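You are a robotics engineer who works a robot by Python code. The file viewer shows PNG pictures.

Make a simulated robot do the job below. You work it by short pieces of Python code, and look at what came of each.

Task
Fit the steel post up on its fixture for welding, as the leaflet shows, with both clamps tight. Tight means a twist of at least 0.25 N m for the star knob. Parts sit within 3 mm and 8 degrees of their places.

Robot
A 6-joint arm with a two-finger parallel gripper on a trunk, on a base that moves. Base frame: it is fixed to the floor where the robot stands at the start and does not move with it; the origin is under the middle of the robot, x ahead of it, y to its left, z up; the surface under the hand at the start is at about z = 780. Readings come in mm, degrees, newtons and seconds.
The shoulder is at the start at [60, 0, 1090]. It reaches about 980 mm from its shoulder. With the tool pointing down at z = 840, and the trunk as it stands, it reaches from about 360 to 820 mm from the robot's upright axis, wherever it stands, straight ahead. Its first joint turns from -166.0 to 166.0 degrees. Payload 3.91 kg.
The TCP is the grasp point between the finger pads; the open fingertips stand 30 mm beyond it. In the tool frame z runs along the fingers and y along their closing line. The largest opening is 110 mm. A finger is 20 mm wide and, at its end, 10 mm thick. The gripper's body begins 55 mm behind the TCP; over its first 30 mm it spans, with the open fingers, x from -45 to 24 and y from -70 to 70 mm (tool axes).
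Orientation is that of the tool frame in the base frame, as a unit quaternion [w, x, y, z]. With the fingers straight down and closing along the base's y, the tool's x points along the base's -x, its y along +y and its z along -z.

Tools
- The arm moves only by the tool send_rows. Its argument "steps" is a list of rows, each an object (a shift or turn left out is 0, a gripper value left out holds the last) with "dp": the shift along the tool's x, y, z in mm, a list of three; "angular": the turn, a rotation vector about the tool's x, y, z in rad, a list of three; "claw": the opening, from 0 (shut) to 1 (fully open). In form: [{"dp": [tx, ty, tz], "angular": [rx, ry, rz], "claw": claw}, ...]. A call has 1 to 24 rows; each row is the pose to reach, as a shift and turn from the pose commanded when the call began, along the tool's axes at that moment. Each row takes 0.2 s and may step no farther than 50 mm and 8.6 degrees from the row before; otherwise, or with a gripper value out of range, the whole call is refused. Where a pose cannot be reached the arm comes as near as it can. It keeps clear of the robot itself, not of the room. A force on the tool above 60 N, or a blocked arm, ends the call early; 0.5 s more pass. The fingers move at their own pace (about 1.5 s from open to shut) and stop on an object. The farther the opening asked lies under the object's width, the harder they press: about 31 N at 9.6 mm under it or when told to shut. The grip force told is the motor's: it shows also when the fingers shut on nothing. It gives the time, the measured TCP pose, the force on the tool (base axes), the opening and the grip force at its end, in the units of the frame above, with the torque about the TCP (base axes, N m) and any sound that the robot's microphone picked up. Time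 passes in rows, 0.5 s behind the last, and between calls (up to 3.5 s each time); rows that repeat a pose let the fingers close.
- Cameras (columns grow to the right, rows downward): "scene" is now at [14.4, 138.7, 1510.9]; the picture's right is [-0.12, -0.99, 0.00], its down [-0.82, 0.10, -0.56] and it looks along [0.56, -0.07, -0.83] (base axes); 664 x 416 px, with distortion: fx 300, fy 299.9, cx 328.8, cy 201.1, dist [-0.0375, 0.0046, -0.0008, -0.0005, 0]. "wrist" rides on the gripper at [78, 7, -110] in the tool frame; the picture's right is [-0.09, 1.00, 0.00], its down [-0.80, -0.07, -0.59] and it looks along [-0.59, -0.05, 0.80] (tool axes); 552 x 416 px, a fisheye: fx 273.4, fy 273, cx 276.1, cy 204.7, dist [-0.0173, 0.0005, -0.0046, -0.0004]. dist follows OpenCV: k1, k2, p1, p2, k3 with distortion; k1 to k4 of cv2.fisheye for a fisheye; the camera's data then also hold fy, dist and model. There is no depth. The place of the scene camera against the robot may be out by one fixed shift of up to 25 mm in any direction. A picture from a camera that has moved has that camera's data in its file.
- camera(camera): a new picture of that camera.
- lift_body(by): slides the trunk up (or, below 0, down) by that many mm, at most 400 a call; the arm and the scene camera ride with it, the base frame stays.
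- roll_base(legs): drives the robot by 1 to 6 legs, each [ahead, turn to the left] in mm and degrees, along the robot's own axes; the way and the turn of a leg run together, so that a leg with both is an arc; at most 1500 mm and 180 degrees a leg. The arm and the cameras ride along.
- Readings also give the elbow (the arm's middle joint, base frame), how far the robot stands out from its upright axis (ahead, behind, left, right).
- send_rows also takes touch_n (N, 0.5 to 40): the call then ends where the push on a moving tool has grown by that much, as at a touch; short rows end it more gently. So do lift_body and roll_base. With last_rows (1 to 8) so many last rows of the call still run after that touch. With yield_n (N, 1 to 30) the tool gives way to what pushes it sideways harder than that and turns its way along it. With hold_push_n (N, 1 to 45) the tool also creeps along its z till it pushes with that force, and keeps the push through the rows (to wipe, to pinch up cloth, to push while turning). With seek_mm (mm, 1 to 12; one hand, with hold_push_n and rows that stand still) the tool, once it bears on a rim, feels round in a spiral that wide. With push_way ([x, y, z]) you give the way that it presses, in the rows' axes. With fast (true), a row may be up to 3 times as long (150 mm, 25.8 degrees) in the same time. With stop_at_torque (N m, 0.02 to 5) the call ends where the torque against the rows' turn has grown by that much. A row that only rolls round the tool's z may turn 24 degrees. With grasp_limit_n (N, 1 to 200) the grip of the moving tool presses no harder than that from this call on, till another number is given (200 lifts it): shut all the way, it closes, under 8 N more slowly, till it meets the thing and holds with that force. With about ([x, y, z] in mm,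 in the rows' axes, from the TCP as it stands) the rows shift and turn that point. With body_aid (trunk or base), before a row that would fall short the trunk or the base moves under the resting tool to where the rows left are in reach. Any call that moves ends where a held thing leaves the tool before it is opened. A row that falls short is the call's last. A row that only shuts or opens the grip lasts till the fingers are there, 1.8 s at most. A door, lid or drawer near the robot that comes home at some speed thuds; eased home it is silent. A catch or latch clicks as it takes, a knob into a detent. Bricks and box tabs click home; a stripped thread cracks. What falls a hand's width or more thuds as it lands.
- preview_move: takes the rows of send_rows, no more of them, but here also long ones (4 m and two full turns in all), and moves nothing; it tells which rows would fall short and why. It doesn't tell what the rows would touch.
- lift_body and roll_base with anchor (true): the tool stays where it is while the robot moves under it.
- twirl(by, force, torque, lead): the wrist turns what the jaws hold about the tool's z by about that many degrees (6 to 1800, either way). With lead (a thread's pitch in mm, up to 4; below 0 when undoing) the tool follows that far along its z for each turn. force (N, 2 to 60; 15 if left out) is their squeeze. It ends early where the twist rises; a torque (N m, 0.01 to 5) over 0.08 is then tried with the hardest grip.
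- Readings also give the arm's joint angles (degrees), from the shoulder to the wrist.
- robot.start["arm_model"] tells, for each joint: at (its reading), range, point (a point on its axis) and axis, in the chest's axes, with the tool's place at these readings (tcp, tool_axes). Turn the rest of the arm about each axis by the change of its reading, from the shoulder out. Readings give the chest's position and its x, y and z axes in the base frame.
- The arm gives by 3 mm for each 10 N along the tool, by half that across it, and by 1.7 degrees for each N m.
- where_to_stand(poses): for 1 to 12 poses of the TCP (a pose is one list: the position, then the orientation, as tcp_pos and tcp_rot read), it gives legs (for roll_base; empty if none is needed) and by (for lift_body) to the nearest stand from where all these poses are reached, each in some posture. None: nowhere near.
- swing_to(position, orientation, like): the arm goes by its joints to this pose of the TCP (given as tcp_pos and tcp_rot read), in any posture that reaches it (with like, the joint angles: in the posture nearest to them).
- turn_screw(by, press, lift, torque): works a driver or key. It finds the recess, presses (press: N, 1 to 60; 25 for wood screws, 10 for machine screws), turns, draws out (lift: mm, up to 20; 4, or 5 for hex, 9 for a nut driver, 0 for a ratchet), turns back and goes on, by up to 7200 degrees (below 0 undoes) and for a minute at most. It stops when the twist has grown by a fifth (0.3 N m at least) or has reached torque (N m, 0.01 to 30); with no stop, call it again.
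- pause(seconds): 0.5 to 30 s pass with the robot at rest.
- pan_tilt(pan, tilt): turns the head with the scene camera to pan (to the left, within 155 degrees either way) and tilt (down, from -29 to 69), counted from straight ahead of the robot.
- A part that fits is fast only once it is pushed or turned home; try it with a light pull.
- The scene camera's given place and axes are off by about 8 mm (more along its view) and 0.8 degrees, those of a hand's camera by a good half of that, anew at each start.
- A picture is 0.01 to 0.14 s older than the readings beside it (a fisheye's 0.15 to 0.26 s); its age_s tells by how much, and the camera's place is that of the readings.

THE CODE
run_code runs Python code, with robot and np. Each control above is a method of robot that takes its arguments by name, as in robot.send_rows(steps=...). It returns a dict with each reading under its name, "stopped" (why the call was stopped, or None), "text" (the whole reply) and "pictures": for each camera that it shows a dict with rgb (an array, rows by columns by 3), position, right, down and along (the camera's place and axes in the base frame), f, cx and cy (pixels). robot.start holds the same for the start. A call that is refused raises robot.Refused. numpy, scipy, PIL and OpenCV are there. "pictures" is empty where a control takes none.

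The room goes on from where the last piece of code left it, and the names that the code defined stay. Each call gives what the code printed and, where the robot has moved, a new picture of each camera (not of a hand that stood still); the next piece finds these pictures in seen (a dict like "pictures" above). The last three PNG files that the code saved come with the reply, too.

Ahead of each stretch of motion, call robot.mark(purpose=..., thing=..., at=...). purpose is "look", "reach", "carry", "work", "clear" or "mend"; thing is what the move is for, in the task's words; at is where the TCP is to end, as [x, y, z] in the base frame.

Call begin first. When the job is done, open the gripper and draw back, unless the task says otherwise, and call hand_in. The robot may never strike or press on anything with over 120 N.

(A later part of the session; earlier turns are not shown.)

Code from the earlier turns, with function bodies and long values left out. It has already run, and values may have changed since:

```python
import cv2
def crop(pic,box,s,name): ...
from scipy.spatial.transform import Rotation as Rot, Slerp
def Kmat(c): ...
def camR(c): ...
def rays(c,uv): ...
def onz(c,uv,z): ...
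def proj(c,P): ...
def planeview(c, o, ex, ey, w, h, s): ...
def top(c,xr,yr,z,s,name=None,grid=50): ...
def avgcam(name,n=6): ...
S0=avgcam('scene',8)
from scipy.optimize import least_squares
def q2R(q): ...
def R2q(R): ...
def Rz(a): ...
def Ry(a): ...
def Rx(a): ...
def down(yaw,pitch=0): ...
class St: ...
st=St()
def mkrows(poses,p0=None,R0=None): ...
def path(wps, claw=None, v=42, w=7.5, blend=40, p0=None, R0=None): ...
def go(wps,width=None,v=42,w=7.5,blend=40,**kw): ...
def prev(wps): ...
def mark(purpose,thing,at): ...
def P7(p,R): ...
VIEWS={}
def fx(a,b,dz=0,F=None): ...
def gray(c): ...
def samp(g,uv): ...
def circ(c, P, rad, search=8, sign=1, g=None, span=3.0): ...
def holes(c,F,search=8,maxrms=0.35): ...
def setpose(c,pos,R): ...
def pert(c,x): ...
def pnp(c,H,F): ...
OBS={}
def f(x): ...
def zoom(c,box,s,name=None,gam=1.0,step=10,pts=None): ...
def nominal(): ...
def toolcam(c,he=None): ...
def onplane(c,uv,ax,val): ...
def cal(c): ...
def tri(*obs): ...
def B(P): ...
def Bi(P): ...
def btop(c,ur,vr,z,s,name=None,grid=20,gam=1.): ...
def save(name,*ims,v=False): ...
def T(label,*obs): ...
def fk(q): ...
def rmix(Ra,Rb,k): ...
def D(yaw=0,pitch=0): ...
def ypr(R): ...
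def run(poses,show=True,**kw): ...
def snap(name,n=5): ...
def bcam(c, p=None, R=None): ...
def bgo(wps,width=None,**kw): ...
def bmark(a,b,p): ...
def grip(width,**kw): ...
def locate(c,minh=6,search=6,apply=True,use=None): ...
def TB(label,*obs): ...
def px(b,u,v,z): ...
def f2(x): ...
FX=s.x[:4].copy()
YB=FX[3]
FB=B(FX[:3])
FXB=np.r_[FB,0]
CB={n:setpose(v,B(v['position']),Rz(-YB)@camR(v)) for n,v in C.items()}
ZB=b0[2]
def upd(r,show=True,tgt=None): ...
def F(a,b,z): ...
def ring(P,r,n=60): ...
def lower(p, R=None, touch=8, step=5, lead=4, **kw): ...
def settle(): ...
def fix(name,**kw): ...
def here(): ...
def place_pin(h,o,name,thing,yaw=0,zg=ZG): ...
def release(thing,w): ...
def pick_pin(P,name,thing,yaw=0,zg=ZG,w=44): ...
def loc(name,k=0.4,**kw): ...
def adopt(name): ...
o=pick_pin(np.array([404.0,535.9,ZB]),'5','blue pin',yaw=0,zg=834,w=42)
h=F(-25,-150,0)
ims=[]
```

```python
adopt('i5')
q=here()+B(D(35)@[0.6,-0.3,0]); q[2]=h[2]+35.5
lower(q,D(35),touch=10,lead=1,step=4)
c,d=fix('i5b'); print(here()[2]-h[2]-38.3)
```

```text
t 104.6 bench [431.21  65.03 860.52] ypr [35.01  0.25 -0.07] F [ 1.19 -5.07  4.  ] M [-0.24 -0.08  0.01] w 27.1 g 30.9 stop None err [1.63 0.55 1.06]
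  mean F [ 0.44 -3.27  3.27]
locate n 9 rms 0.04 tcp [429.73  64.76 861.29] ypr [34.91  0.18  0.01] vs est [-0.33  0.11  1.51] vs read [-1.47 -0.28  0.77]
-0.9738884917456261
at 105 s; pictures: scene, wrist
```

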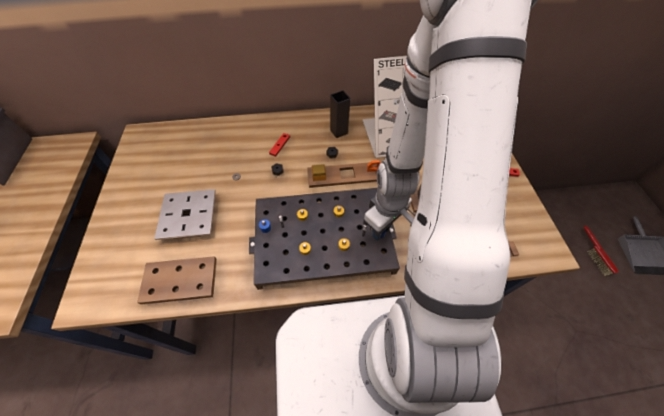

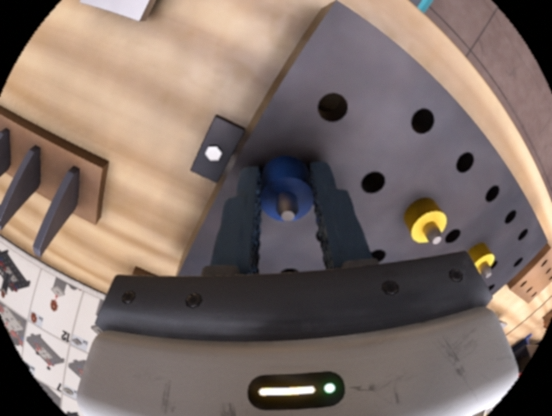

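```python
release('blue pin',42)
p=here(); bmark('reach','base plate',[566,551.5,824])
bgo([([p[0],p[1],910],None),([p[0]+10,p[1]+40,940],None),([556,510,935],D(0)),([566,551.5,905],None),([566,551.5,878],None)],74,blend=30)
c,d=fix('pl0')
save('a.png',top(d,(470,660),(500,690),809,6,grid=20))
```

```text
t 106.1 bench [430.81  64.98 860.83] ypr [34.78  0.34  0.06] F [-0.57  0.57  0.  ] M [ 0.01  0.   -0.01] w 41.7 g 0.0 stop None 
   ['mean force: [-0.01, -0.15, -0.07]']
t 110.0 bench [565.69 551.98 878.73] ypr [-0.07 -0.34  0.05] F [ 0.14  0.25 -0.3 ] M [-0.03 -0.04  0.02] w 74.1 g 0.1 stop None err [-0.31  0.48  0.73]
  mean F [ 0.13 -0.39  0.03]
locate n 4 rms 0.01 tcp [565.73 552.32 878.62] ypr [ 0.01 -0.06  0.28] vs est [-0.18  0.68  0.4 ] vs read [ 0.08  0.56 -0.41]
at 110 s; pictures: scene, wrist, a.png
```

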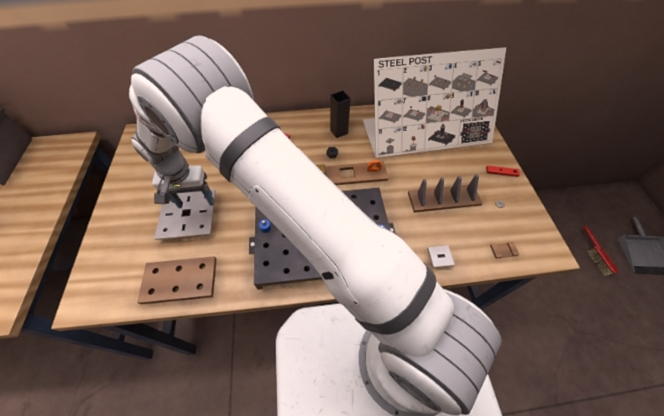

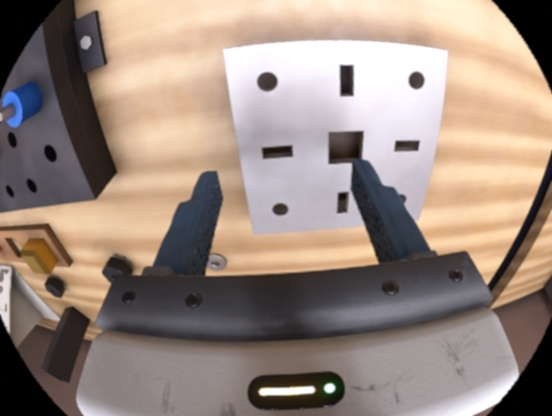

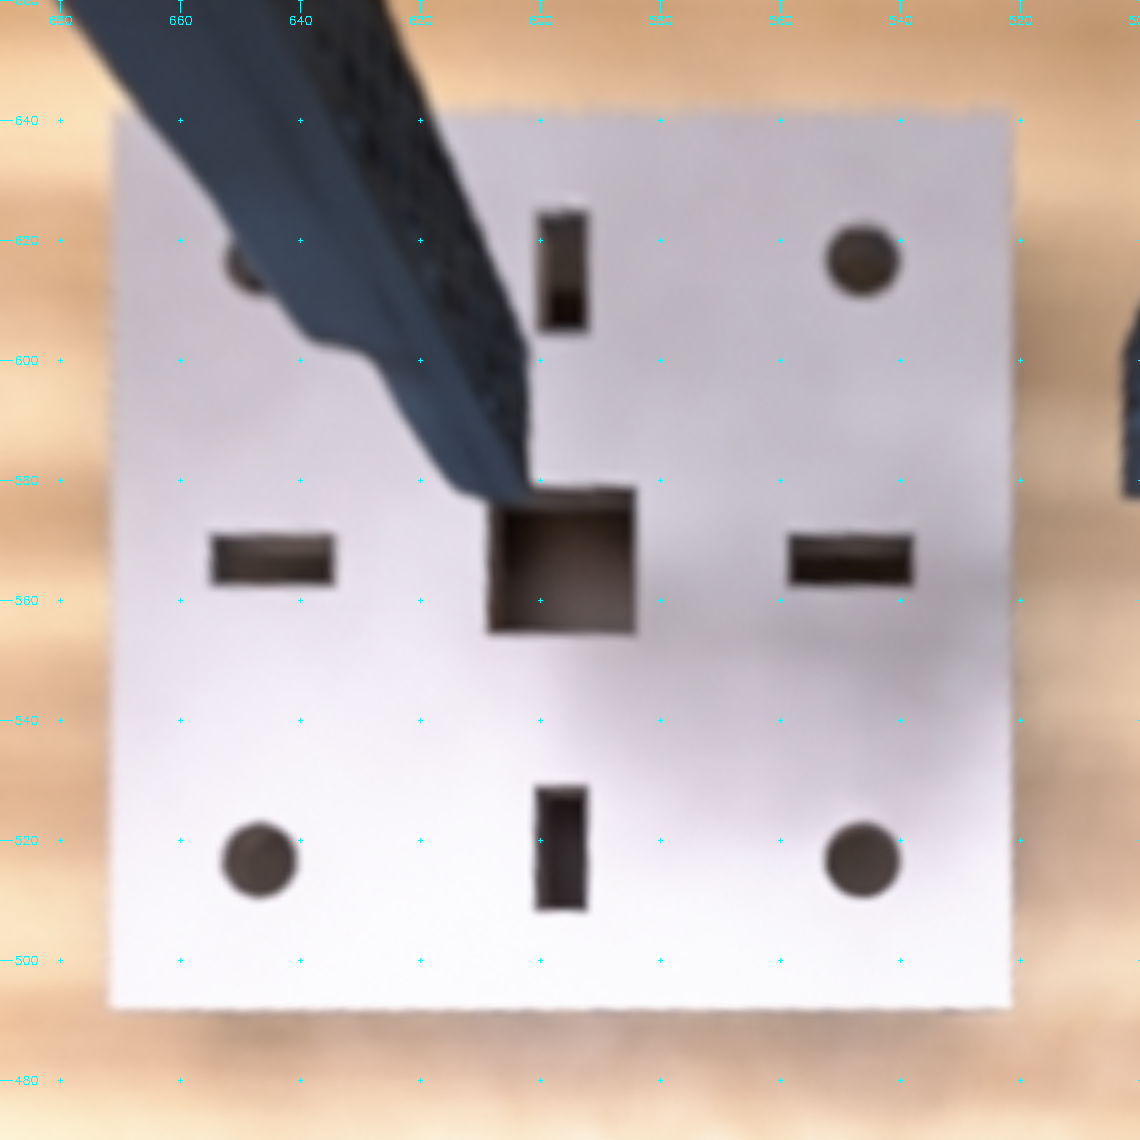

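```python
adopt('pl0')
r=run(path([(Bi([566.4,552.7,860]),D(0)),(Bi([566.4,552.7,824]),D(0))],None,8),touch_n=8)
if not r['stopped']:
    c,d=fix('pl1',apply=False)
    t=toolcam(c)
    for a in ([50,-6.5],[50,93.5],[-50,-6.5]):
        print(circ(t,[a[0],a[1],14.5],6.1,5))
```

```text
t 113.3 bench [565.81 551.18 822.13] ypr [-0.07 -0.34  0.05] F [0.49 0.86 0.3 ] M [-0.02 -0.01  0.02] w 74.1 g 0.0 stop None err [-0.59 -1.52 -1.87]
  mean F [-0.1  -0.41 -0.16]
no fix IndexError
(array([49.29, -5.84, 14.5 ]), np.float64(6.272838819318719), np.float64(0.05862684928738338))
(array([49.25, 94.81, 14.5 ]), np.float64(6.220020276795269), np.float64(0.059433318917616045))
(array([-51.53,  -5.94,  14.5 ]), np.float64(5.813037798152377), np.float64(0.3411340657442409))
at 114 s; pictures: scene, wrist
```

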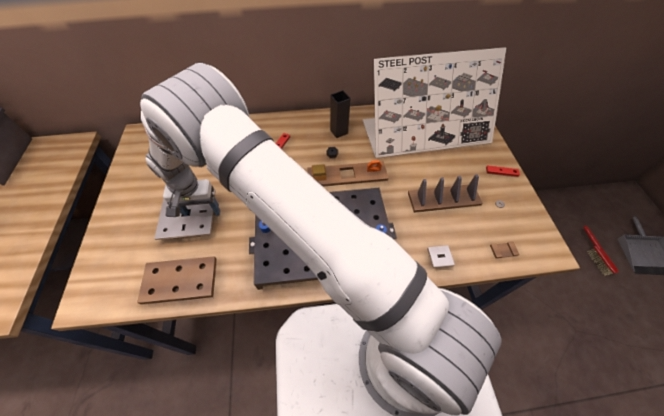

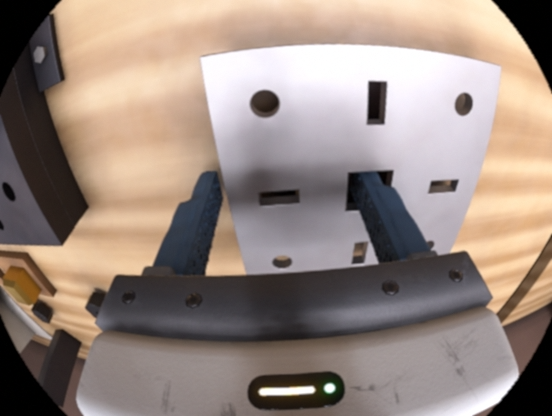

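```python
grip(0)
bmark('carry','base plate',F(0,-43.6,38))
p=here()
bgo([(p+[0,0,30],None)],v=12)
c,d=fix('pl2',apply=False)
t=toolcam(c)
for a in ([50,-6.5],[50,93.5],[-50,-6.5]):
    print(circ(t,[a[0],a[1],14.5],6.1,6))
```

```text
t 114.9 bench [565.95 551.43 821.83] ypr [-0.07 -0.23  0.03] F [ 0.09 -2.57 -0.1 ] M [ 0.21 -0.09 -0.11] w 62.2 g 30.8 stop None 
   ['mean force: [-0.21, 0.1, 0.05]']
t 116.7 bench [566.04 551.46 853.53] ypr [-0.07 -0.02 -0.11] F [-0.08  0.29 -0.5 ] M [ 0.01 -0.01 -0.01] w 23.3 g 0.0 stop stopped in row 5: the held thing left the tool; the commanded pose is now the measured one 
   ['stopped in row 5: the held thing left the tool; the commanded pose is now the measured one']
  mean F [-0.2   0.1   0.02]
locate n 2 rms 0.00 tcp [566.61 550.75 853.93] ypr [0.04 0.08 0.02] vs est [ 0.56 -0.71  0.4 ] vs read [ 0.73 -0.56  0.3 ]
(array([55.88, -5.65, 14.5 ]), np.float64(4.911728133284973), np.float64(0.024522690391702125))
(array([50.64, 97.53, 14.5 ]), np.float64(5.918760833400875), np.float64(0.9681123226713889))
None
at 117 s; pictures: scene, wrist
```

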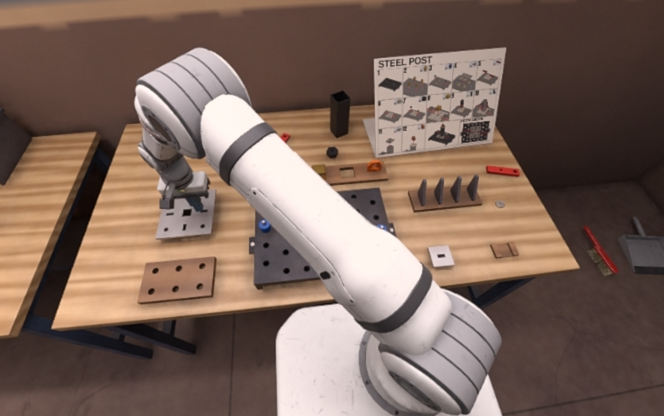

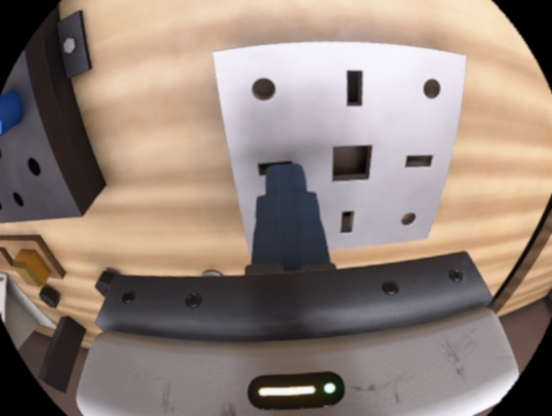

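```python
c=VIEWS['pl2']; t=toolcam(c)
im=planeview(t,[10,-30,-20],[0,1,0],[0,0,1],60,60,14).copy()
im=(255*(im/255.)**.6).astype(np.uint8)
for y in range(-30,31,5):
    for z in range(-20,41,5): cv2.drawMarker(im,(int((y+30)*14),int((z+20)*14)),(0,255,0) if (y%10 or z%10) else (255,0,0),cv2.MARKER_CROSS,5,1)
save('a.png',im,zoom(VIEWS['pl0'],(315,115,385,185),12,gam=.5))
PH=np.array([[50,-50],[50,50],[-50,-50],[-50,50.]])
def platefit(t,x0,search=5):
    ob=[];P=[]
    for a in PH:
        q=circ(t,[x0[0]+a[0],x0[1]+a[1],x0[2]],6.2,search)
        if q and q[2]<0.3 and abs(q[1]-6.2)<.6: ob.append(proj(t,q[0])[0]); P.append([a[0],a[1],0])
    P=np.array(P); ob=np.array(ob)
    s=least_squares(lambda x:np.r_[(proj(t,x[:3]+P@Rot.from_rotvec(x[3:],degrees=True).as_matrix().T)-ob).ravel(),x[3:]*.01],np.r_[x0,0,0,0])
    print('plate in tool',len(P),s.x,np.abs(s.fun).max()); return s.x
x=platefit(t,[0,44.5,45]); print(st.r['width'])
```

```text
plate in tool 3 [-0.71 42.26 45.63  0.05  0.07  0.18] 0.0017651557182952967
0.0
at 117 s; pictures: a.png
```

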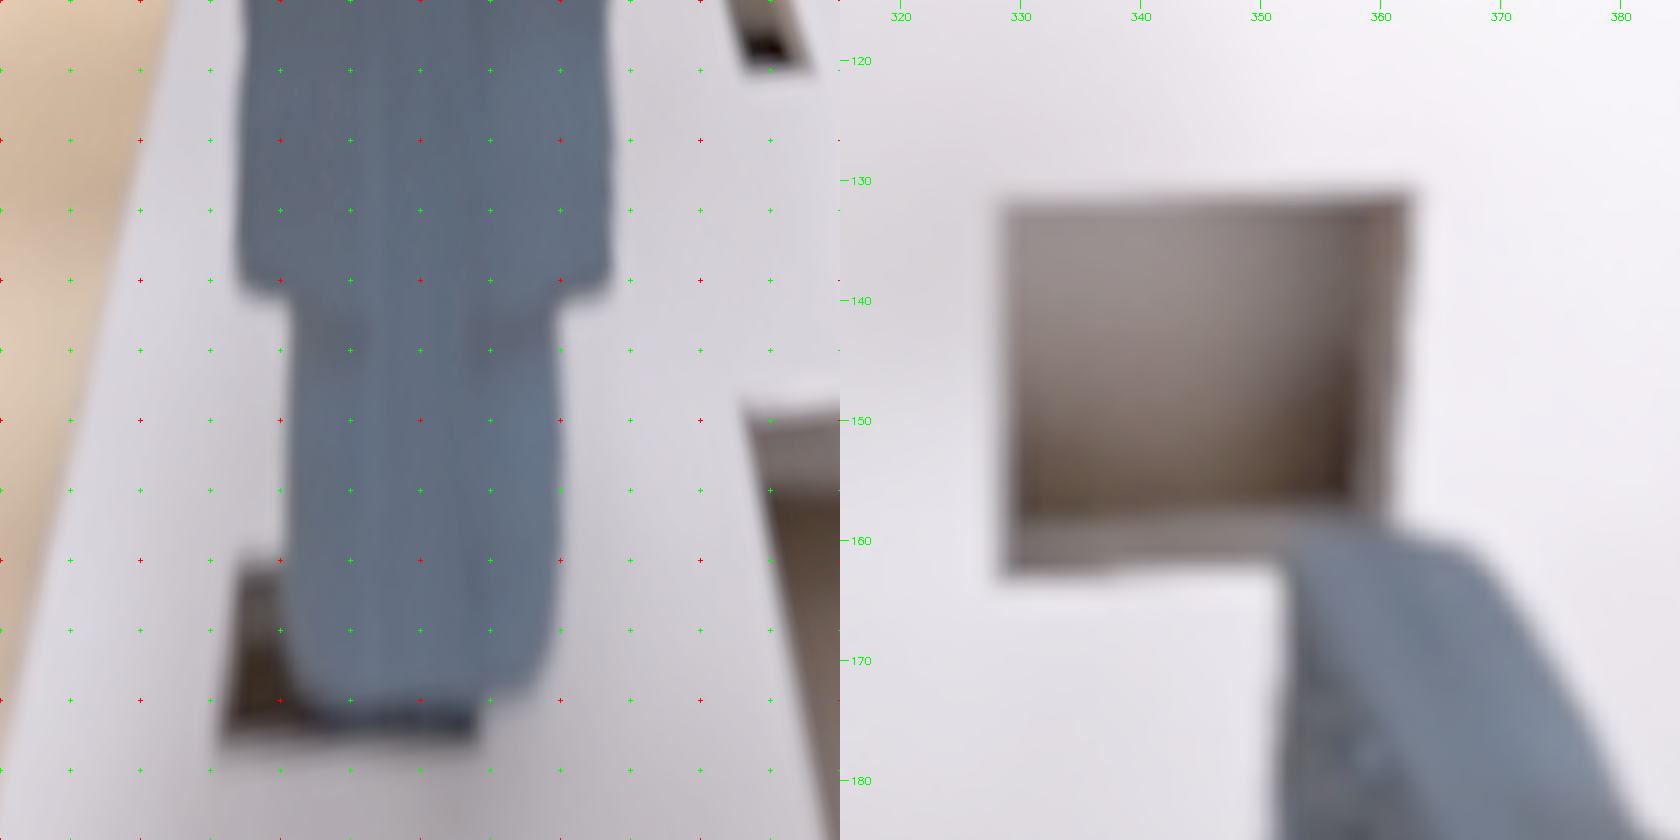

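```python
q=B(st.p+st.R@x[:3]); print(q)
bmark('mend','base plate',q+[0,0,13])
bgo([(q+[0,0,43],D(0))],v=20)
c,d=fix('pl3',apply=False); x=platefit(toolcam(c),[0,0,43])
q=B(st.p+st.R@x[:3]); print(q)
r=lower(q+[0,0,13],D(0),touch=8,step=6)
if not r['stopped']:
    grip(22)
    p=here()
    bmark('carry','base plate',F(0,0,37))
    bgo([(p+[0,0,9],None)],v=4)
    c,d=fix('pl4',apply=False); x=platefit(toolcam(c),[0,0,14])
```

```text
[566.82 593.62 807.82]
t 118.6 bench [567.82 592.72 850.93] ypr [-0.07 -0.02 -0.11] F [ 0.37 -0.21 -0.6 ] M [-0.01  0.04  0.  ] w 0.0 g 23.8 stop None err [ 1.   -0.91  0.11]
  mean F [-0.23  0.04  0.1 ]
locate n 1 rms 0.00 tcp [567.39 593.3  851.06] ypr [ 0.15 -0.13 -0.19] vs est [ 0.27 -0.05  0.21] vs read [-0.65  0.63  0.13]
plate in tool 4 [ 0.79  0.68 42.9   0.06  0.1   0.19] 0.11019225058467441
[566.33 594.   807.95]
t 120.8 bench [566.34 594.7  821.23] ypr [-0.07 -0.02 -0.11] F [ 0.15 -0.17  0.5 ] M [-0.05 -0.01 -0.04] w 0.0 g 24.3 stop None err [0.   0.69 0.27]
t 125.9 bench [566.49 593.39 822.43] ypr [-0.07 -0.02 -0.11] F [ 0.28 -3.66  0.7 ] M [-0.   -0.03 -0.04] w 4.3 g 0.1 stop None 
   ['mean force: [-0.65, -2.42, 0.2]']
t 127.3 bench [568.43 594.65 826.33] ypr [-0.07  0.1  -0.13] F [  0.11  -0.39 -12.7 ] M [ 0.02  0.05 -0.02] w 4.3 g 0.0 stop None err [ 2.09  0.44 -3.71]
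  mean F [  0.08   0.03 -12.66]
no fix IndexError
plate in tool 2 [-0.73  0.26 13.61 -0.02  0.    0.06] 0.0006022999773063995
at 129 s; pictures: scene, wrist
```

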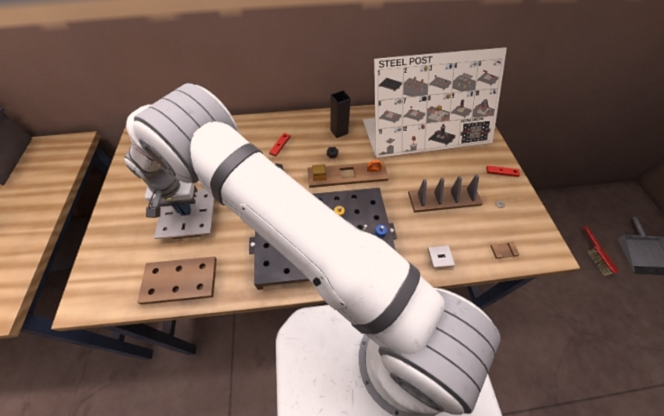

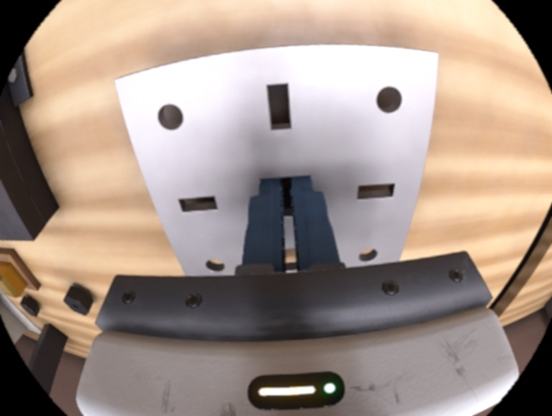

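```python
robot.pause(seconds=1.5)
c,d=fix('pl5',apply=False); x=platefit(toolcam(c),[0,0,14]); print(st.r['width'],st.r['moment'])
```

```text
mean F [  0.03   0.12 -12.53]
no fix IndexError
plate in tool 2 [-0.74  0.26 13.63 -0.01 -0.    0.04] 0.0003802245131493553
4.3 [0.0, 0.0, 0.02]
at 134 s; pictures: scene, wrist
```

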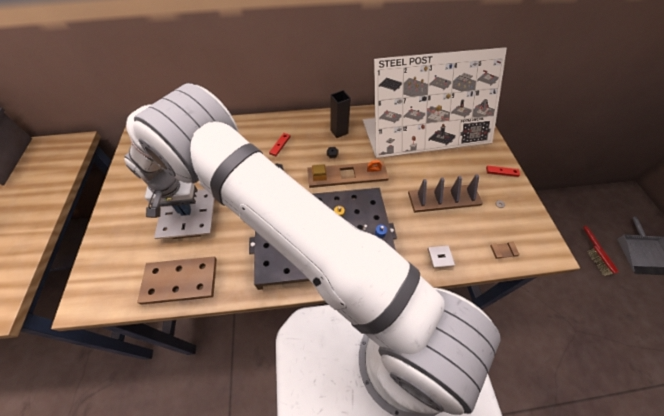

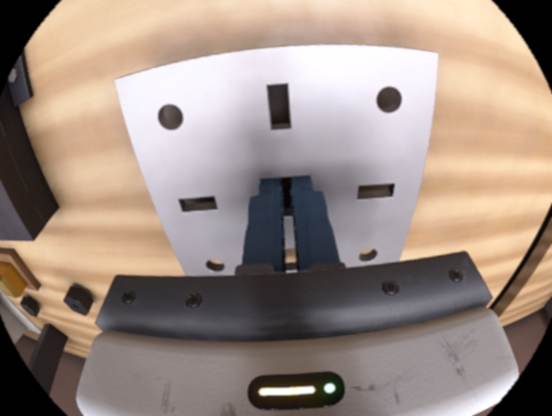

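```python
st.p=st.mp.copy(); p=here()
bgo([([p[0],p[1],870],None),([p[0]-12,p[1]-50,922],None),(F(0,12,98),D(0)),(F(0,0,80),None),(F(-0.7,0,59),None)],v=24,blend=40)
c,d=fix('pl6'); x=platefit(toolcam(c),[0,0,14])
```

```text
t 140.4 bench [456.44 213.67 881.43] ypr [ 0.04  0.11 -0.02] F [ -0.88  -0.56 -12.7 ] M [-0.01  0.02  0.04] w 4.3 g 0.0 stop None err [ 0.36 -2.07 -1.54]
  mean F [  0.05   0.   -12.81]
locate n 6 rms 0.08 tcp [457.44 214.08 881.73] ypr [0.15 0.17 0.05] vs est [ 1.26 -1.04 -0.77] vs read [ 0.77  0.14 -0.2 ]
plate in tool 3 [-0.64  0.82 12.7   0.48  1.08  0.58] 0.010754415591927632
at 142 s; pictures: scene, wrist
```

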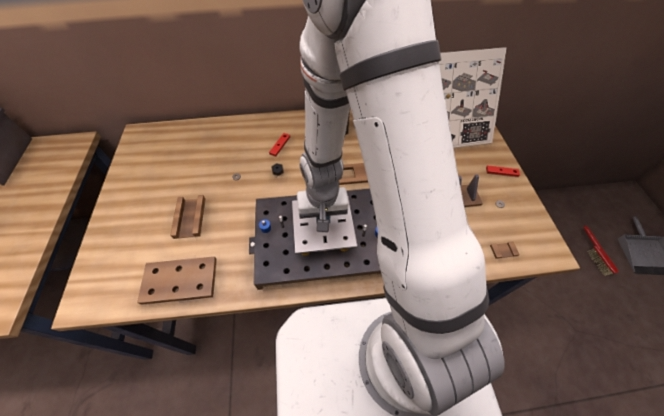

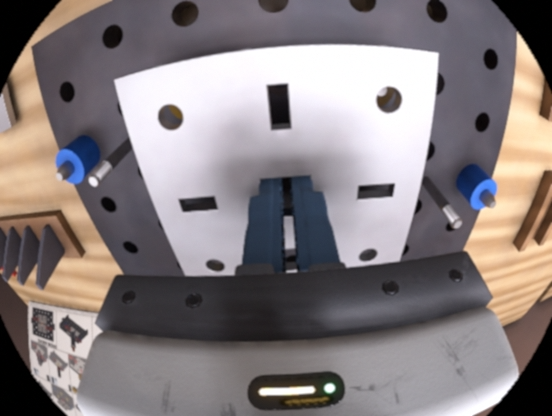

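```python
r=lower(F(-0.7,-0.26,33),D(0),touch=10,step=3,lead=2)
c,d=fix('pl7',apply=False); x=platefit(toolcam(c),[0,0,14])
```

```text
t 145.8 bench [456.81 214.19 862.03] ypr [-0.07  0.    0.  ] F [-1.49 -0.62  2.9 ] M [-0.13 -0.02 -0.02] w 4.3 g 0.0 stop None err [ 0.74 -1.29  5.06]
  mean F [-1.12 -0.3   3.21]
locate n 6 rms 0.08 tcp [456.19 216.09 861.37] ypr [0.13 0.15 0.02] vs est [-0.11  1.    2.89] vs read [-0.62  1.9  -0.66]
plate in tool 2 [-0.75  0.18 13.27 -0.01 -0.    0.03] 0.0002541221419492195
at 147 s; pictures: scene, wrist
```

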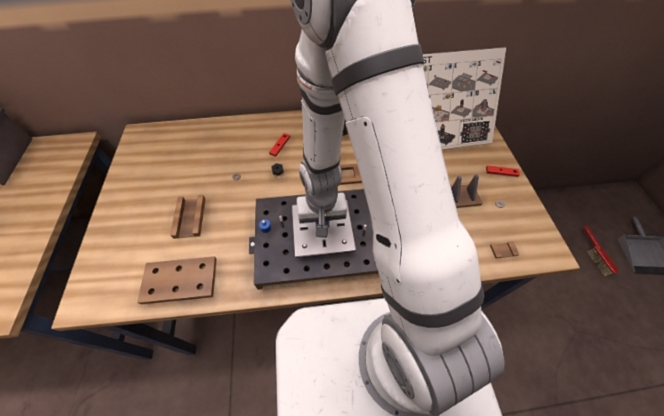

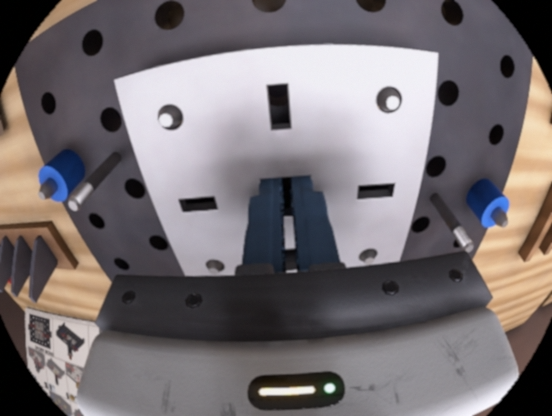

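```python
def scene(n=8):
    c=avgcam('scene',n); c=pert(c,SXc); b=setpose(c,B(c['position'])+B(st.off),Rz(-YB)@camR(c))
    try:
        H=holes(b,FXB,6,0.4); d,x,e=pnp(b,H,FXB); print('scene',len(H),x,e)
        return d if len(H)>=8 else b
    except Exception as ex: print('no scene fix'); return b
SXc=pnp(S0,OBS['S0'],FX)[1]
S=scene()
save('a.png',top(S,(680,920),(260,500),790,3,grid=20),top(CB['S0'],(680,920),(260,500),790,3,grid=20))
save('b.png',top(S,(470,690),(-470,-290),790,3,grid=20),top(CB['W0'],(470,690),(-470,-290),790,3,grid=20),top(CB['W2'],(470,690),(-470,-290),790,3,grid=20))
save('c.png',zoom(VIEWS['i0c'],(70,30,200,120),6),zoom(VIEWS['i1'],(360,110,470,200),6))
```

```text
scene 16 [ 0.73 -4.57  0.9  -0.23 -0.11  0.01] 0.06379070030393355
at 150 s; pictures: a.png, b.png, c.png
```

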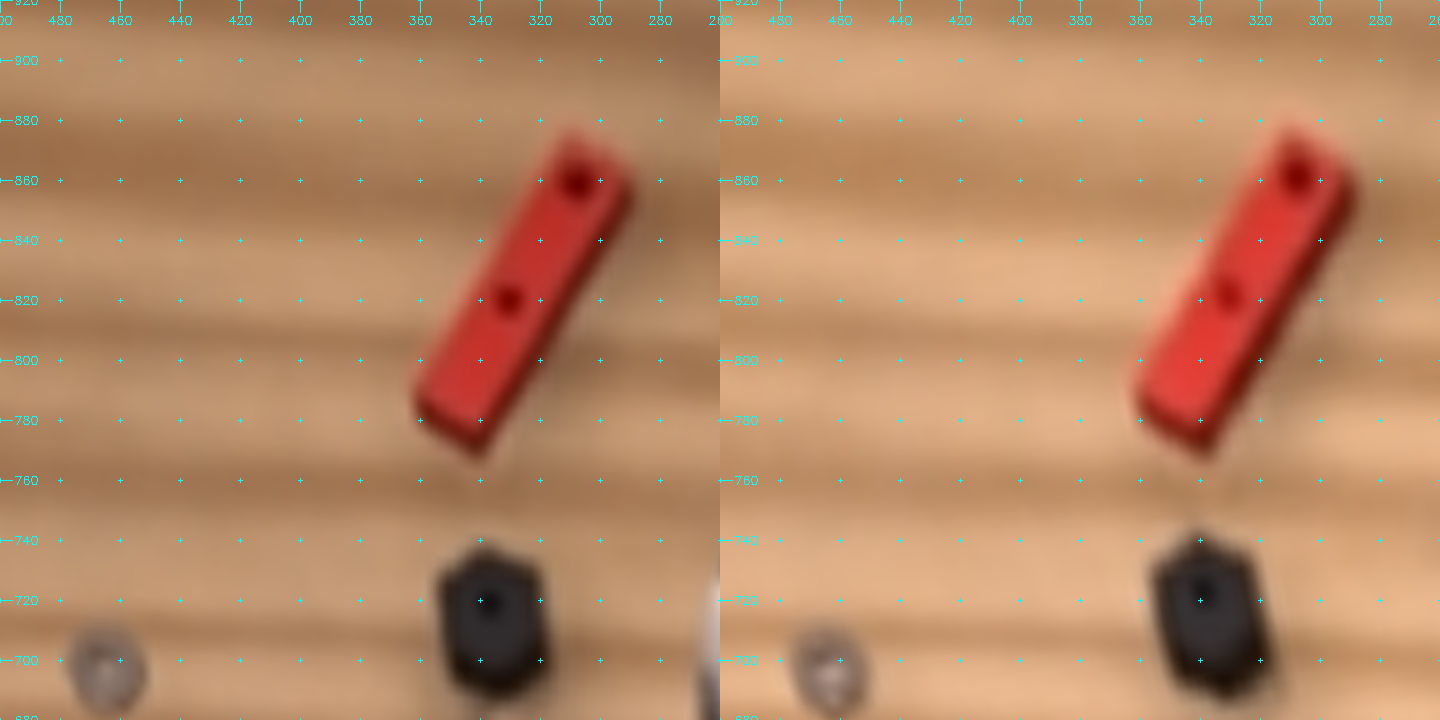

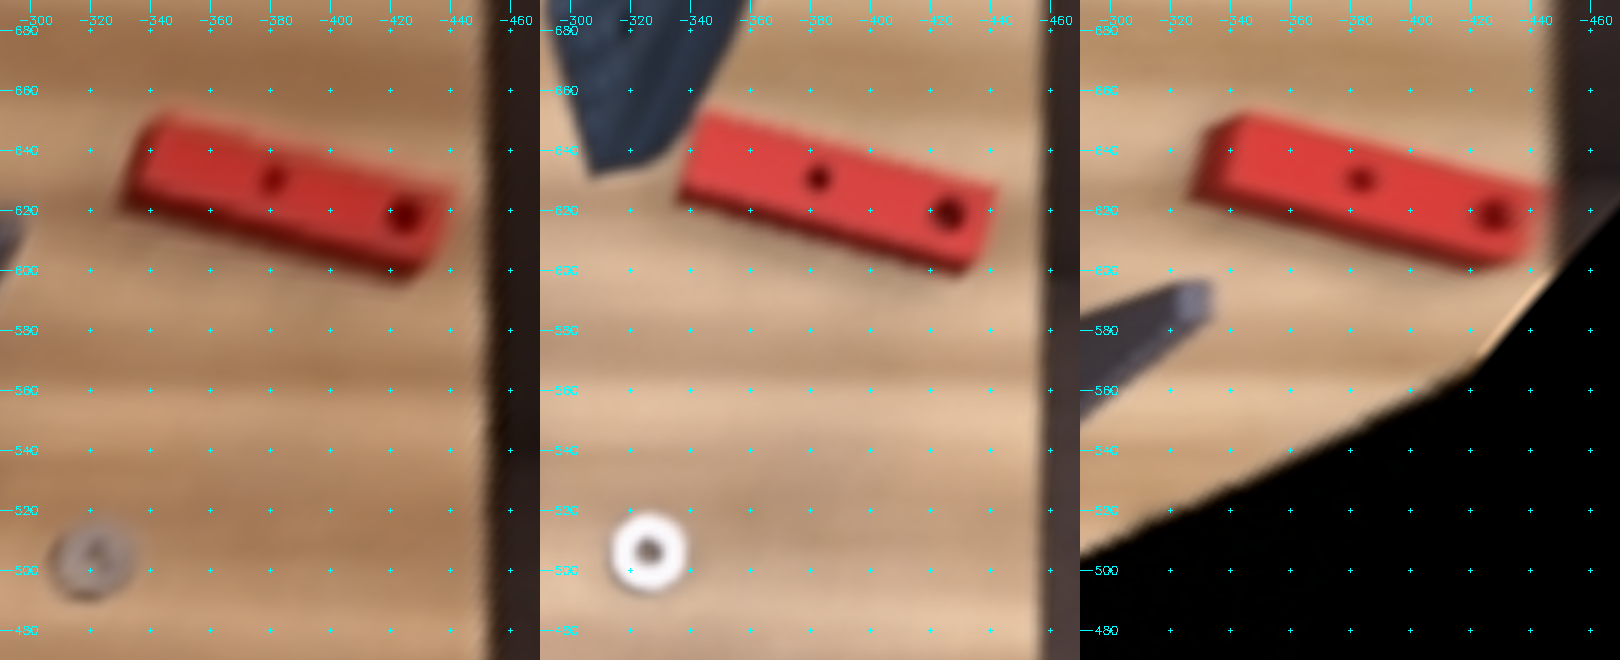

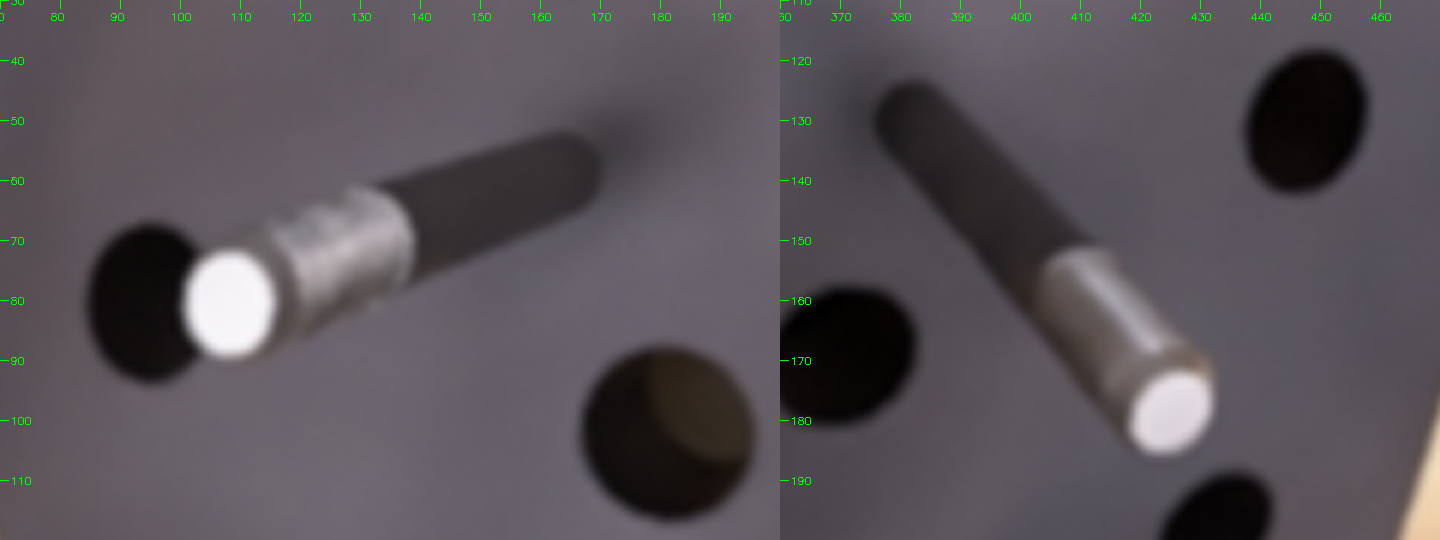

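```python
SR=TB('stud R',('i0c',(108.2,80.5)),('W3',(168.8,98)),('W0',(467,136.7)),('h0',(146.5,71.5)))-FB
SL=TB('stud L',('i1',(425,178.5)),('W3',(390.3,147.6)),('S0',(289,165.6)),('pl7',(464.5,245)))-FB
print(SR,SL)
bmark('clear','base plate',here()+[0,0,50]); grip(0)
st.p=VIEWS['pl7']['vp']-[0,0,1]; st.R=VIEWS['pl7']['vR']
p=here(); G=np.array([826,327,812.])
bmark('reach','strap clamp',G)
ps=path([(Bi([p[0],p[1],915]),None),(Bi([p[0]+60,p[1]+15,930]),None),(Bi(G+[-30,-8,85]),D(-30)),(Bi(G+[0,0,62]),None),(Bi(G+[0,0,40]),None)],blend=25)
ps=[(a,b,(42/110 if (i>2) else None)) for i,(a,b,_) in enumerate(ps)]
print([B(a).round() for a,b,_ in ps[:5]])
print(robot.preview_move(steps=mkrows(ps+[(Bi(G),D(-30),None)]))['text'])
run(ps)
c,d=fix('s0',apply=False)
def tview(c,z,xr=(-70,60),yr=(-40,40),s=6,gam=.8,grid=10,pts=None):
    t=toolcam(c); im=planeview(t,[xr[0],yr[1],z],[0,-1,0],[1,0,0],yr[1]-yr[0],xr[1]-xr[0],s); im=(255*(im/255.)**gam).astype(np.uint8)
    for x in range(int(np.ceil(xr[0]/grid)*grid),xr[1]+1,grid):
        cv2.putText(im,str(x),(2,int((x-xr[0])*s)+4),0,.4,(0,255,255),1)
        for y in range(int(np.ceil(yr[0]/grid)*grid),yr[1]+1,grid):
            cv2.drawMarker(im,(int((yr[1]-y)*s),int((x-xr[0])*s)),(0,255,255),cv2.MARKER_CROSS,5,1)
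    for y in range(int(np.ceil(yr[0]/grid)*grid),yr[1]+1,grid): cv2.putText(im,str(y),(int((yr[1]-y)*s)-8,22),0,.4,(0,255,255),1)
    if pts is not None:
        for q in onplane(t,proj(t,pts),2,z):
            u,v=int(round((yr[1]-q[1])*s)),int(round((q[0]-xr[0])*s))
            if 0<=u<im.shape[1]-1 and 0<=v<im.shape[0]-1: im[v:v+2,u:u+2]=(0,255,0)
    return im
save('a.png',tview(c,62))
```

```text
stud R [431.89 110.65 875.77] err 0.38
stud L [486.39 325.05 868.8 ] err 1.54
[ -24.89 -105.09   51.81] [ 29.61 109.31  44.84]
t 150.7 bench [455.15 217.57 860.23] ypr [-0.07  0.    0.  ] F [ 0.78 -0.2   0.3 ] M [ 0.01 -0.02 -0.01] w 0.0 g 24.2 stop None 
   ['mean force: [-0.78, 0.4, 1.21]']
[array([456., 216., 876.]), array([459., 217., 905.]), array([485., 223., 922.]), array([522., 233., 928.]), array([559., 244., 925.])]
every row is in reach
t 154.0 bench [825.16 327.78 855.23] ypr [-29.99  -0.36   0.03] F [-0.79  0.61  0.5 ] M [-0.01  0.01 -0.01] w 42.3 g 0.1 stop None err [-0.84  0.78  3.23]
  mean F [-0.28  0.48  0.27]
no fix IndexError
at 154 s; pictures: scene, wrist, a.png
```

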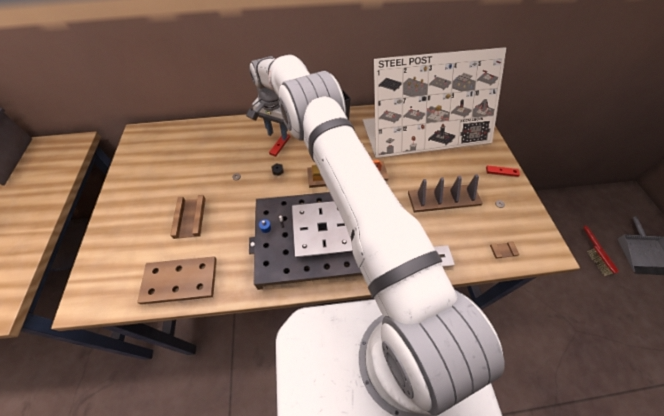

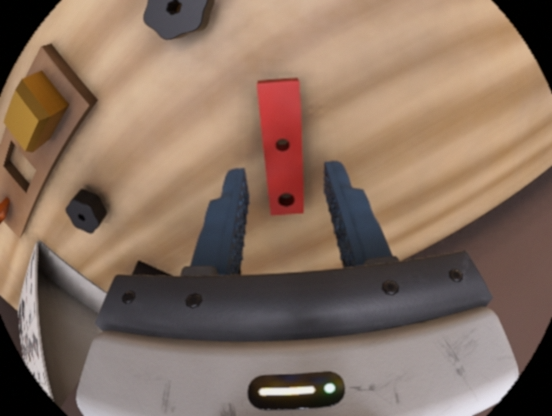

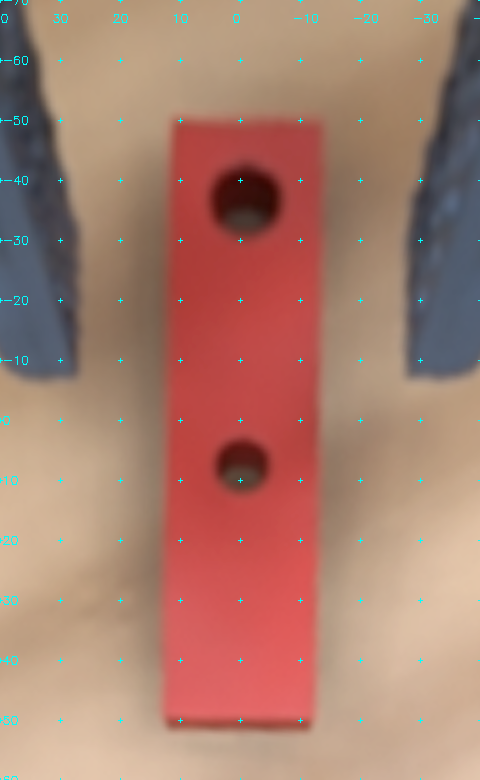

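```python
def red(c): return c['rgb'][...,0].astype(np.float32)-c['rgb'][...,1]*0.0
def strapfit(c,z,x0=6.5,search=6):
    t=toolcam(c); g=red(c)
    a=circ(t,[x0,0,z],4.5,search,g=g,span=2); b=circ(t,[x0-45,0,z],6.1,search,g=g,span=2)
    k=45/np.linalg.norm(a[0]-b[0]); o=t['position']; A=o+(a[0]-o)*k; Bq=o+(b[0]-o)*k
    yaw=np.degrees(np.arctan2(Bq[1]-A[1],A[0]-Bq[0]))
    print('stud hole',A,a[1:],'heel',Bq,b[1:],'yaw',yaw); return A,Bq,yaw
A,Hh,yw=strapfit(c,64)
q=B(st.p+st.R@np.array([-1.0,-0.5,42.2]))
run(path([(Bi(q+[0,0,25]),D(-31)),(Bi(q),None)],None,14))
c,d=fix('s1',apply=False); A,Hh,yw=strapfit(c,22)
save('a.png',tview(c,22))
```

```text
stud hole [ 6.21 -0.35 65.2 ] (np.float64(4.488212264754278), np.float64(0.04334123777002712)) heel [-38.79  -0.95  65.2 ] (np.float64(5.963466162903714), np.float64(0.057117969266084874)) yaw -0.7701461108770754
t 155.7 bench [826.42 325.85 813.43] ypr [-31.22  -0.36   0.03] F [ 0.56 -0.88 -0.1 ] M [-0.02  0.    0.  ] w 42.3 g 0.0 stop None err [-0.01 -0.42  2.66]
  mean F [ 0.09 -0.15 -0.12]
no fix IndexError
stud hole [ 7.42  0.79 23.  ] (np.float64(4.569936517669907), np.float64(0.15012231218830202)) heel [-37.57   1.07  23.  ] (np.float64(5.982514280429477), np.float64(0.07613988389822988)) yaw 0.35166987725442095
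at 156 s; pictures: scene, wrist, a.png
```

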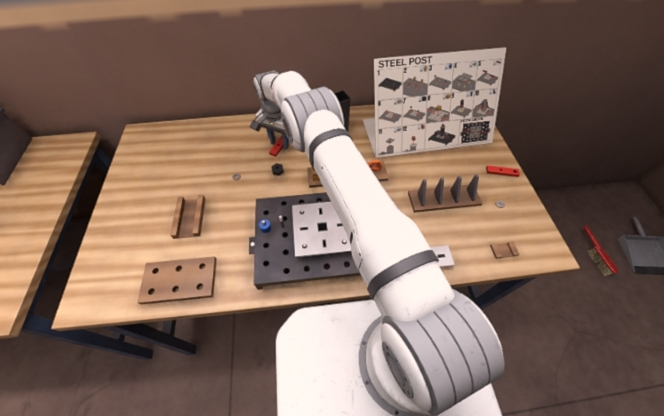

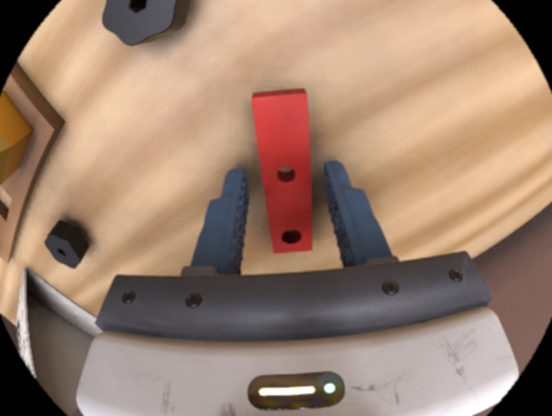

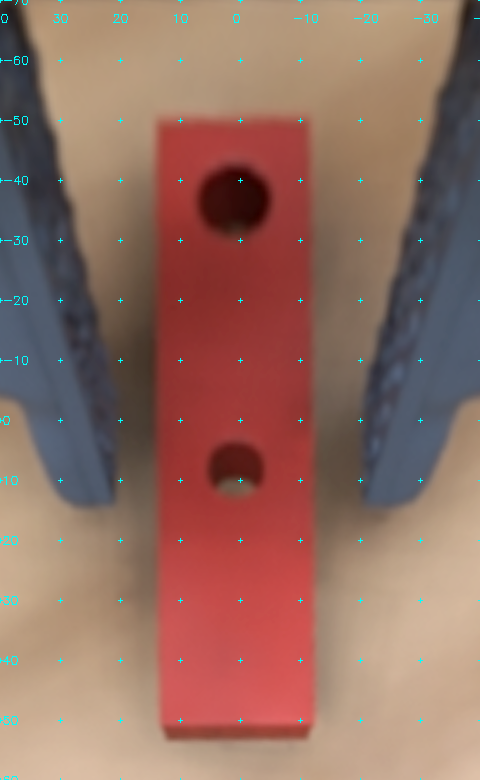

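```python
r=grip(0); assert 22<r['width']<27
st.p=st.mp.copy(); p=here(); q=F(25,112.5,0)
bmark('carry','strap clamp',q+[0,0,58])
bgo([(p+[-3,0,45],None),([740,328,925],D(5)),(q+[15,0,118],D(88)),(q+[0,0,96],D(90))],blend=30,w=8.3)
c,d=fix('s2'); A,Hh,yw=strapfit(c,22.5)
def intool(P,c): return (Bi(P)-c['vp'])@c['vR']
save('a.png',tview(c,22.5,pts=intool(np.r_[ring(F(25,105,52),3),ring(F(25,150,37.3),3.2)],c)))
```

```text
t 157.2 bench [826.08 325.96 813.03] ypr [-31.22  -0.36   0.03] F [-1.72  0.98  1.  ] M [0.06 0.03 0.  ] w 25.8 g 30.9 stop None 
   ['mean force: [-0.33, 0.41, 0.78]']
t 161.2 bench [481.96 327.06 918.13] ypr [90.08 -0.32  0.04] F [-0.46 -0.23 -3.1 ] M [ 0.    0.   -0.03] w 25.8 g 30.4 stop None err [ 0.19 -1.17 -1.84]
  mean F [ 0.04 -0.18 -1.92]
locate n 5 rms 0.05 tcp [481.75 327.36 918.19] ypr [90.07 -0.33  0.15] vs est [-0.08 -0.52 -1.22] vs read [-0.24  0.4  -0.23]
stud hole [ 7.7   0.18 21.43] (np.float64(4.62118230924998), np.float64(0.04747064868270423)) heel [-37.3    0.11  21.43] (np.float64(5.765617438481081), np.float64(0.382728746041931)) yaw -0.08854828456097082
at 162 s; pictures: scene, wrist, a.png
```

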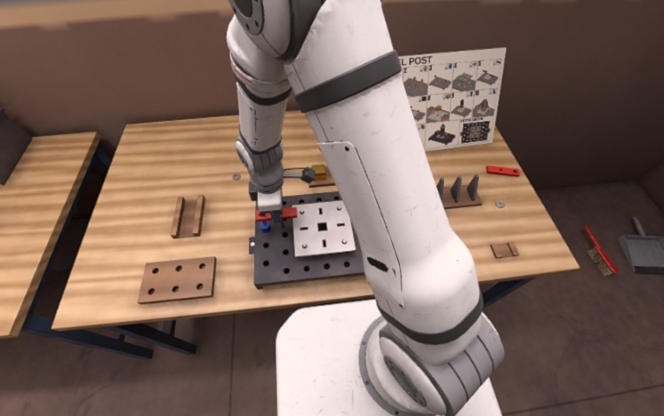

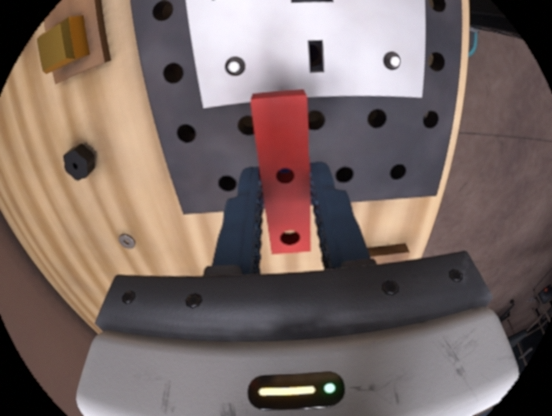

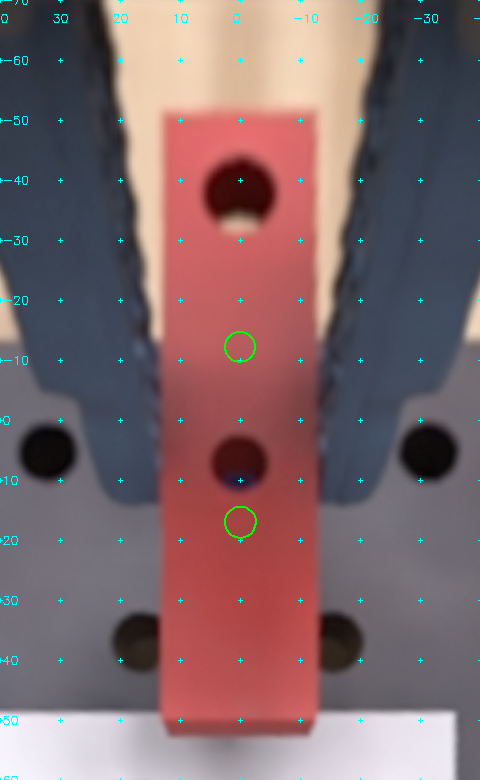

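```python
adopt('s2')
r=lower(F(25.1,112.3,56),D(90),touch=6,step=4,lead=2)
c,d=fix('s3',apply=False)
save('a.png',tview(c,22,pts=intool(np.r_[ring(F(25,105,52),3),ring(F(25,150,37.3),3.2)],c)))
```

```text
t 164.1 bench [482.04 327.91 893.83] ypr [89.92  0.09 -0.5 ] F [-0.16  0.58 -2.4 ] M [-0.01  0.03  0.01] w 25.8 g 31.1 stop stopped in row 9: the force on the tool changed by as much as was asked; the commanded pose now lies on the row's line, as far along as the tool got 
   ["stopped in row 9: the force on the tool changed by as much as was asked; the commanded pose now lies on the row's line, as far along as the tool got"]
  mean F [ 0.24 -0.61 -1.99]
locate n 3 rms 0.00 tcp [481.13 328.52 893.77] ypr [90.04 -0.23 -0.39] vs est [-0.91  0.6  -0.05] vs read [-0.83 -0.41 -0.55]
at 165 s; pictures: scene, wrist, a.png
```

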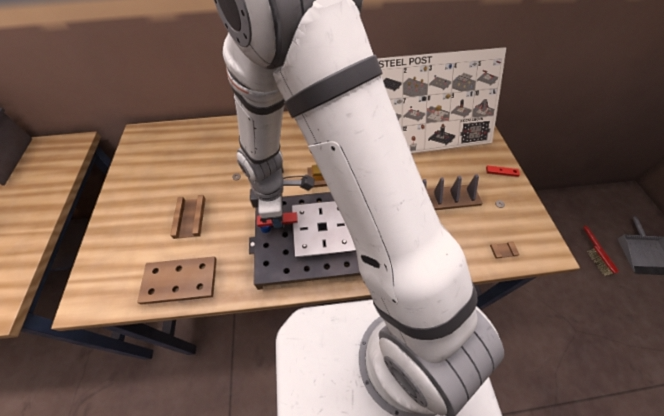

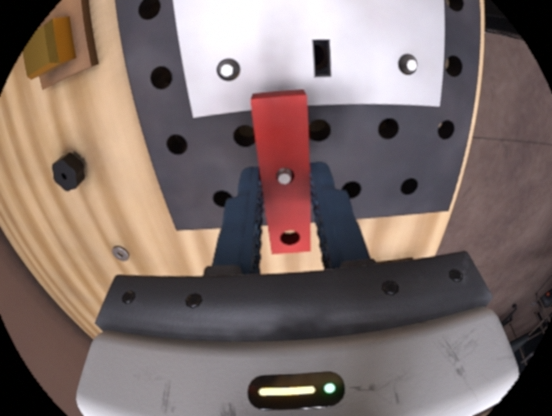

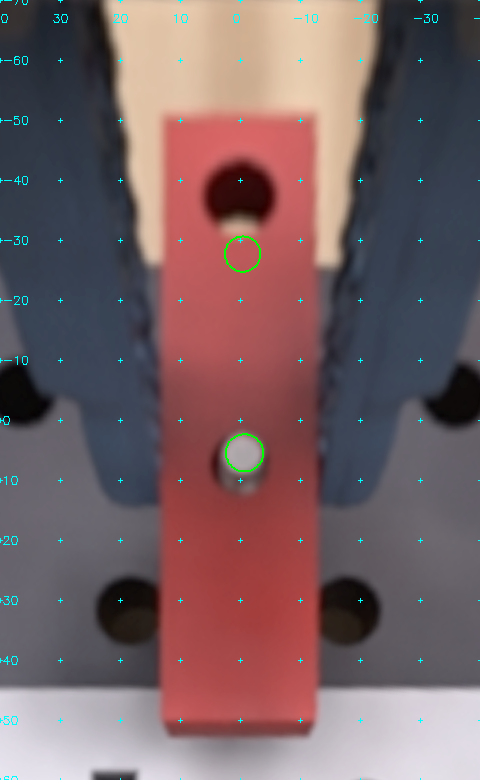

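```python
p=here()
r=lower([p[0]+0.4,p[1]-0.2,880],D(90),touch=12,step=3,lead=2)
c,d=fix('s4',apply=False)
save('a.png',tview(c,22,pts=intool(np.r_[ring(F(25,105,52),3),ring(F(25,150,37.3),3.2)],c)))
```

```text
t 165.9 bench [481.99 328.11 882.73] ypr [90.08 -0.23  0.11] F [-0.78  2.07  3.9 ] M [ 0.28  0.08 -0.04] w 25.7 g 31.6 stop None err [-0.45  0.39  2.73]
  mean F [-0.37  0.27  5.1 ]
locate n 5 rms 0.03 tcp [481.33 328.4  881.94] ypr [90.03 -0.16  0.2 ] vs est [-0.98  0.57  1.12] vs read [-0.66  0.29 -0.79]
at 166 s; pictures: scene, wrist, a.png
```

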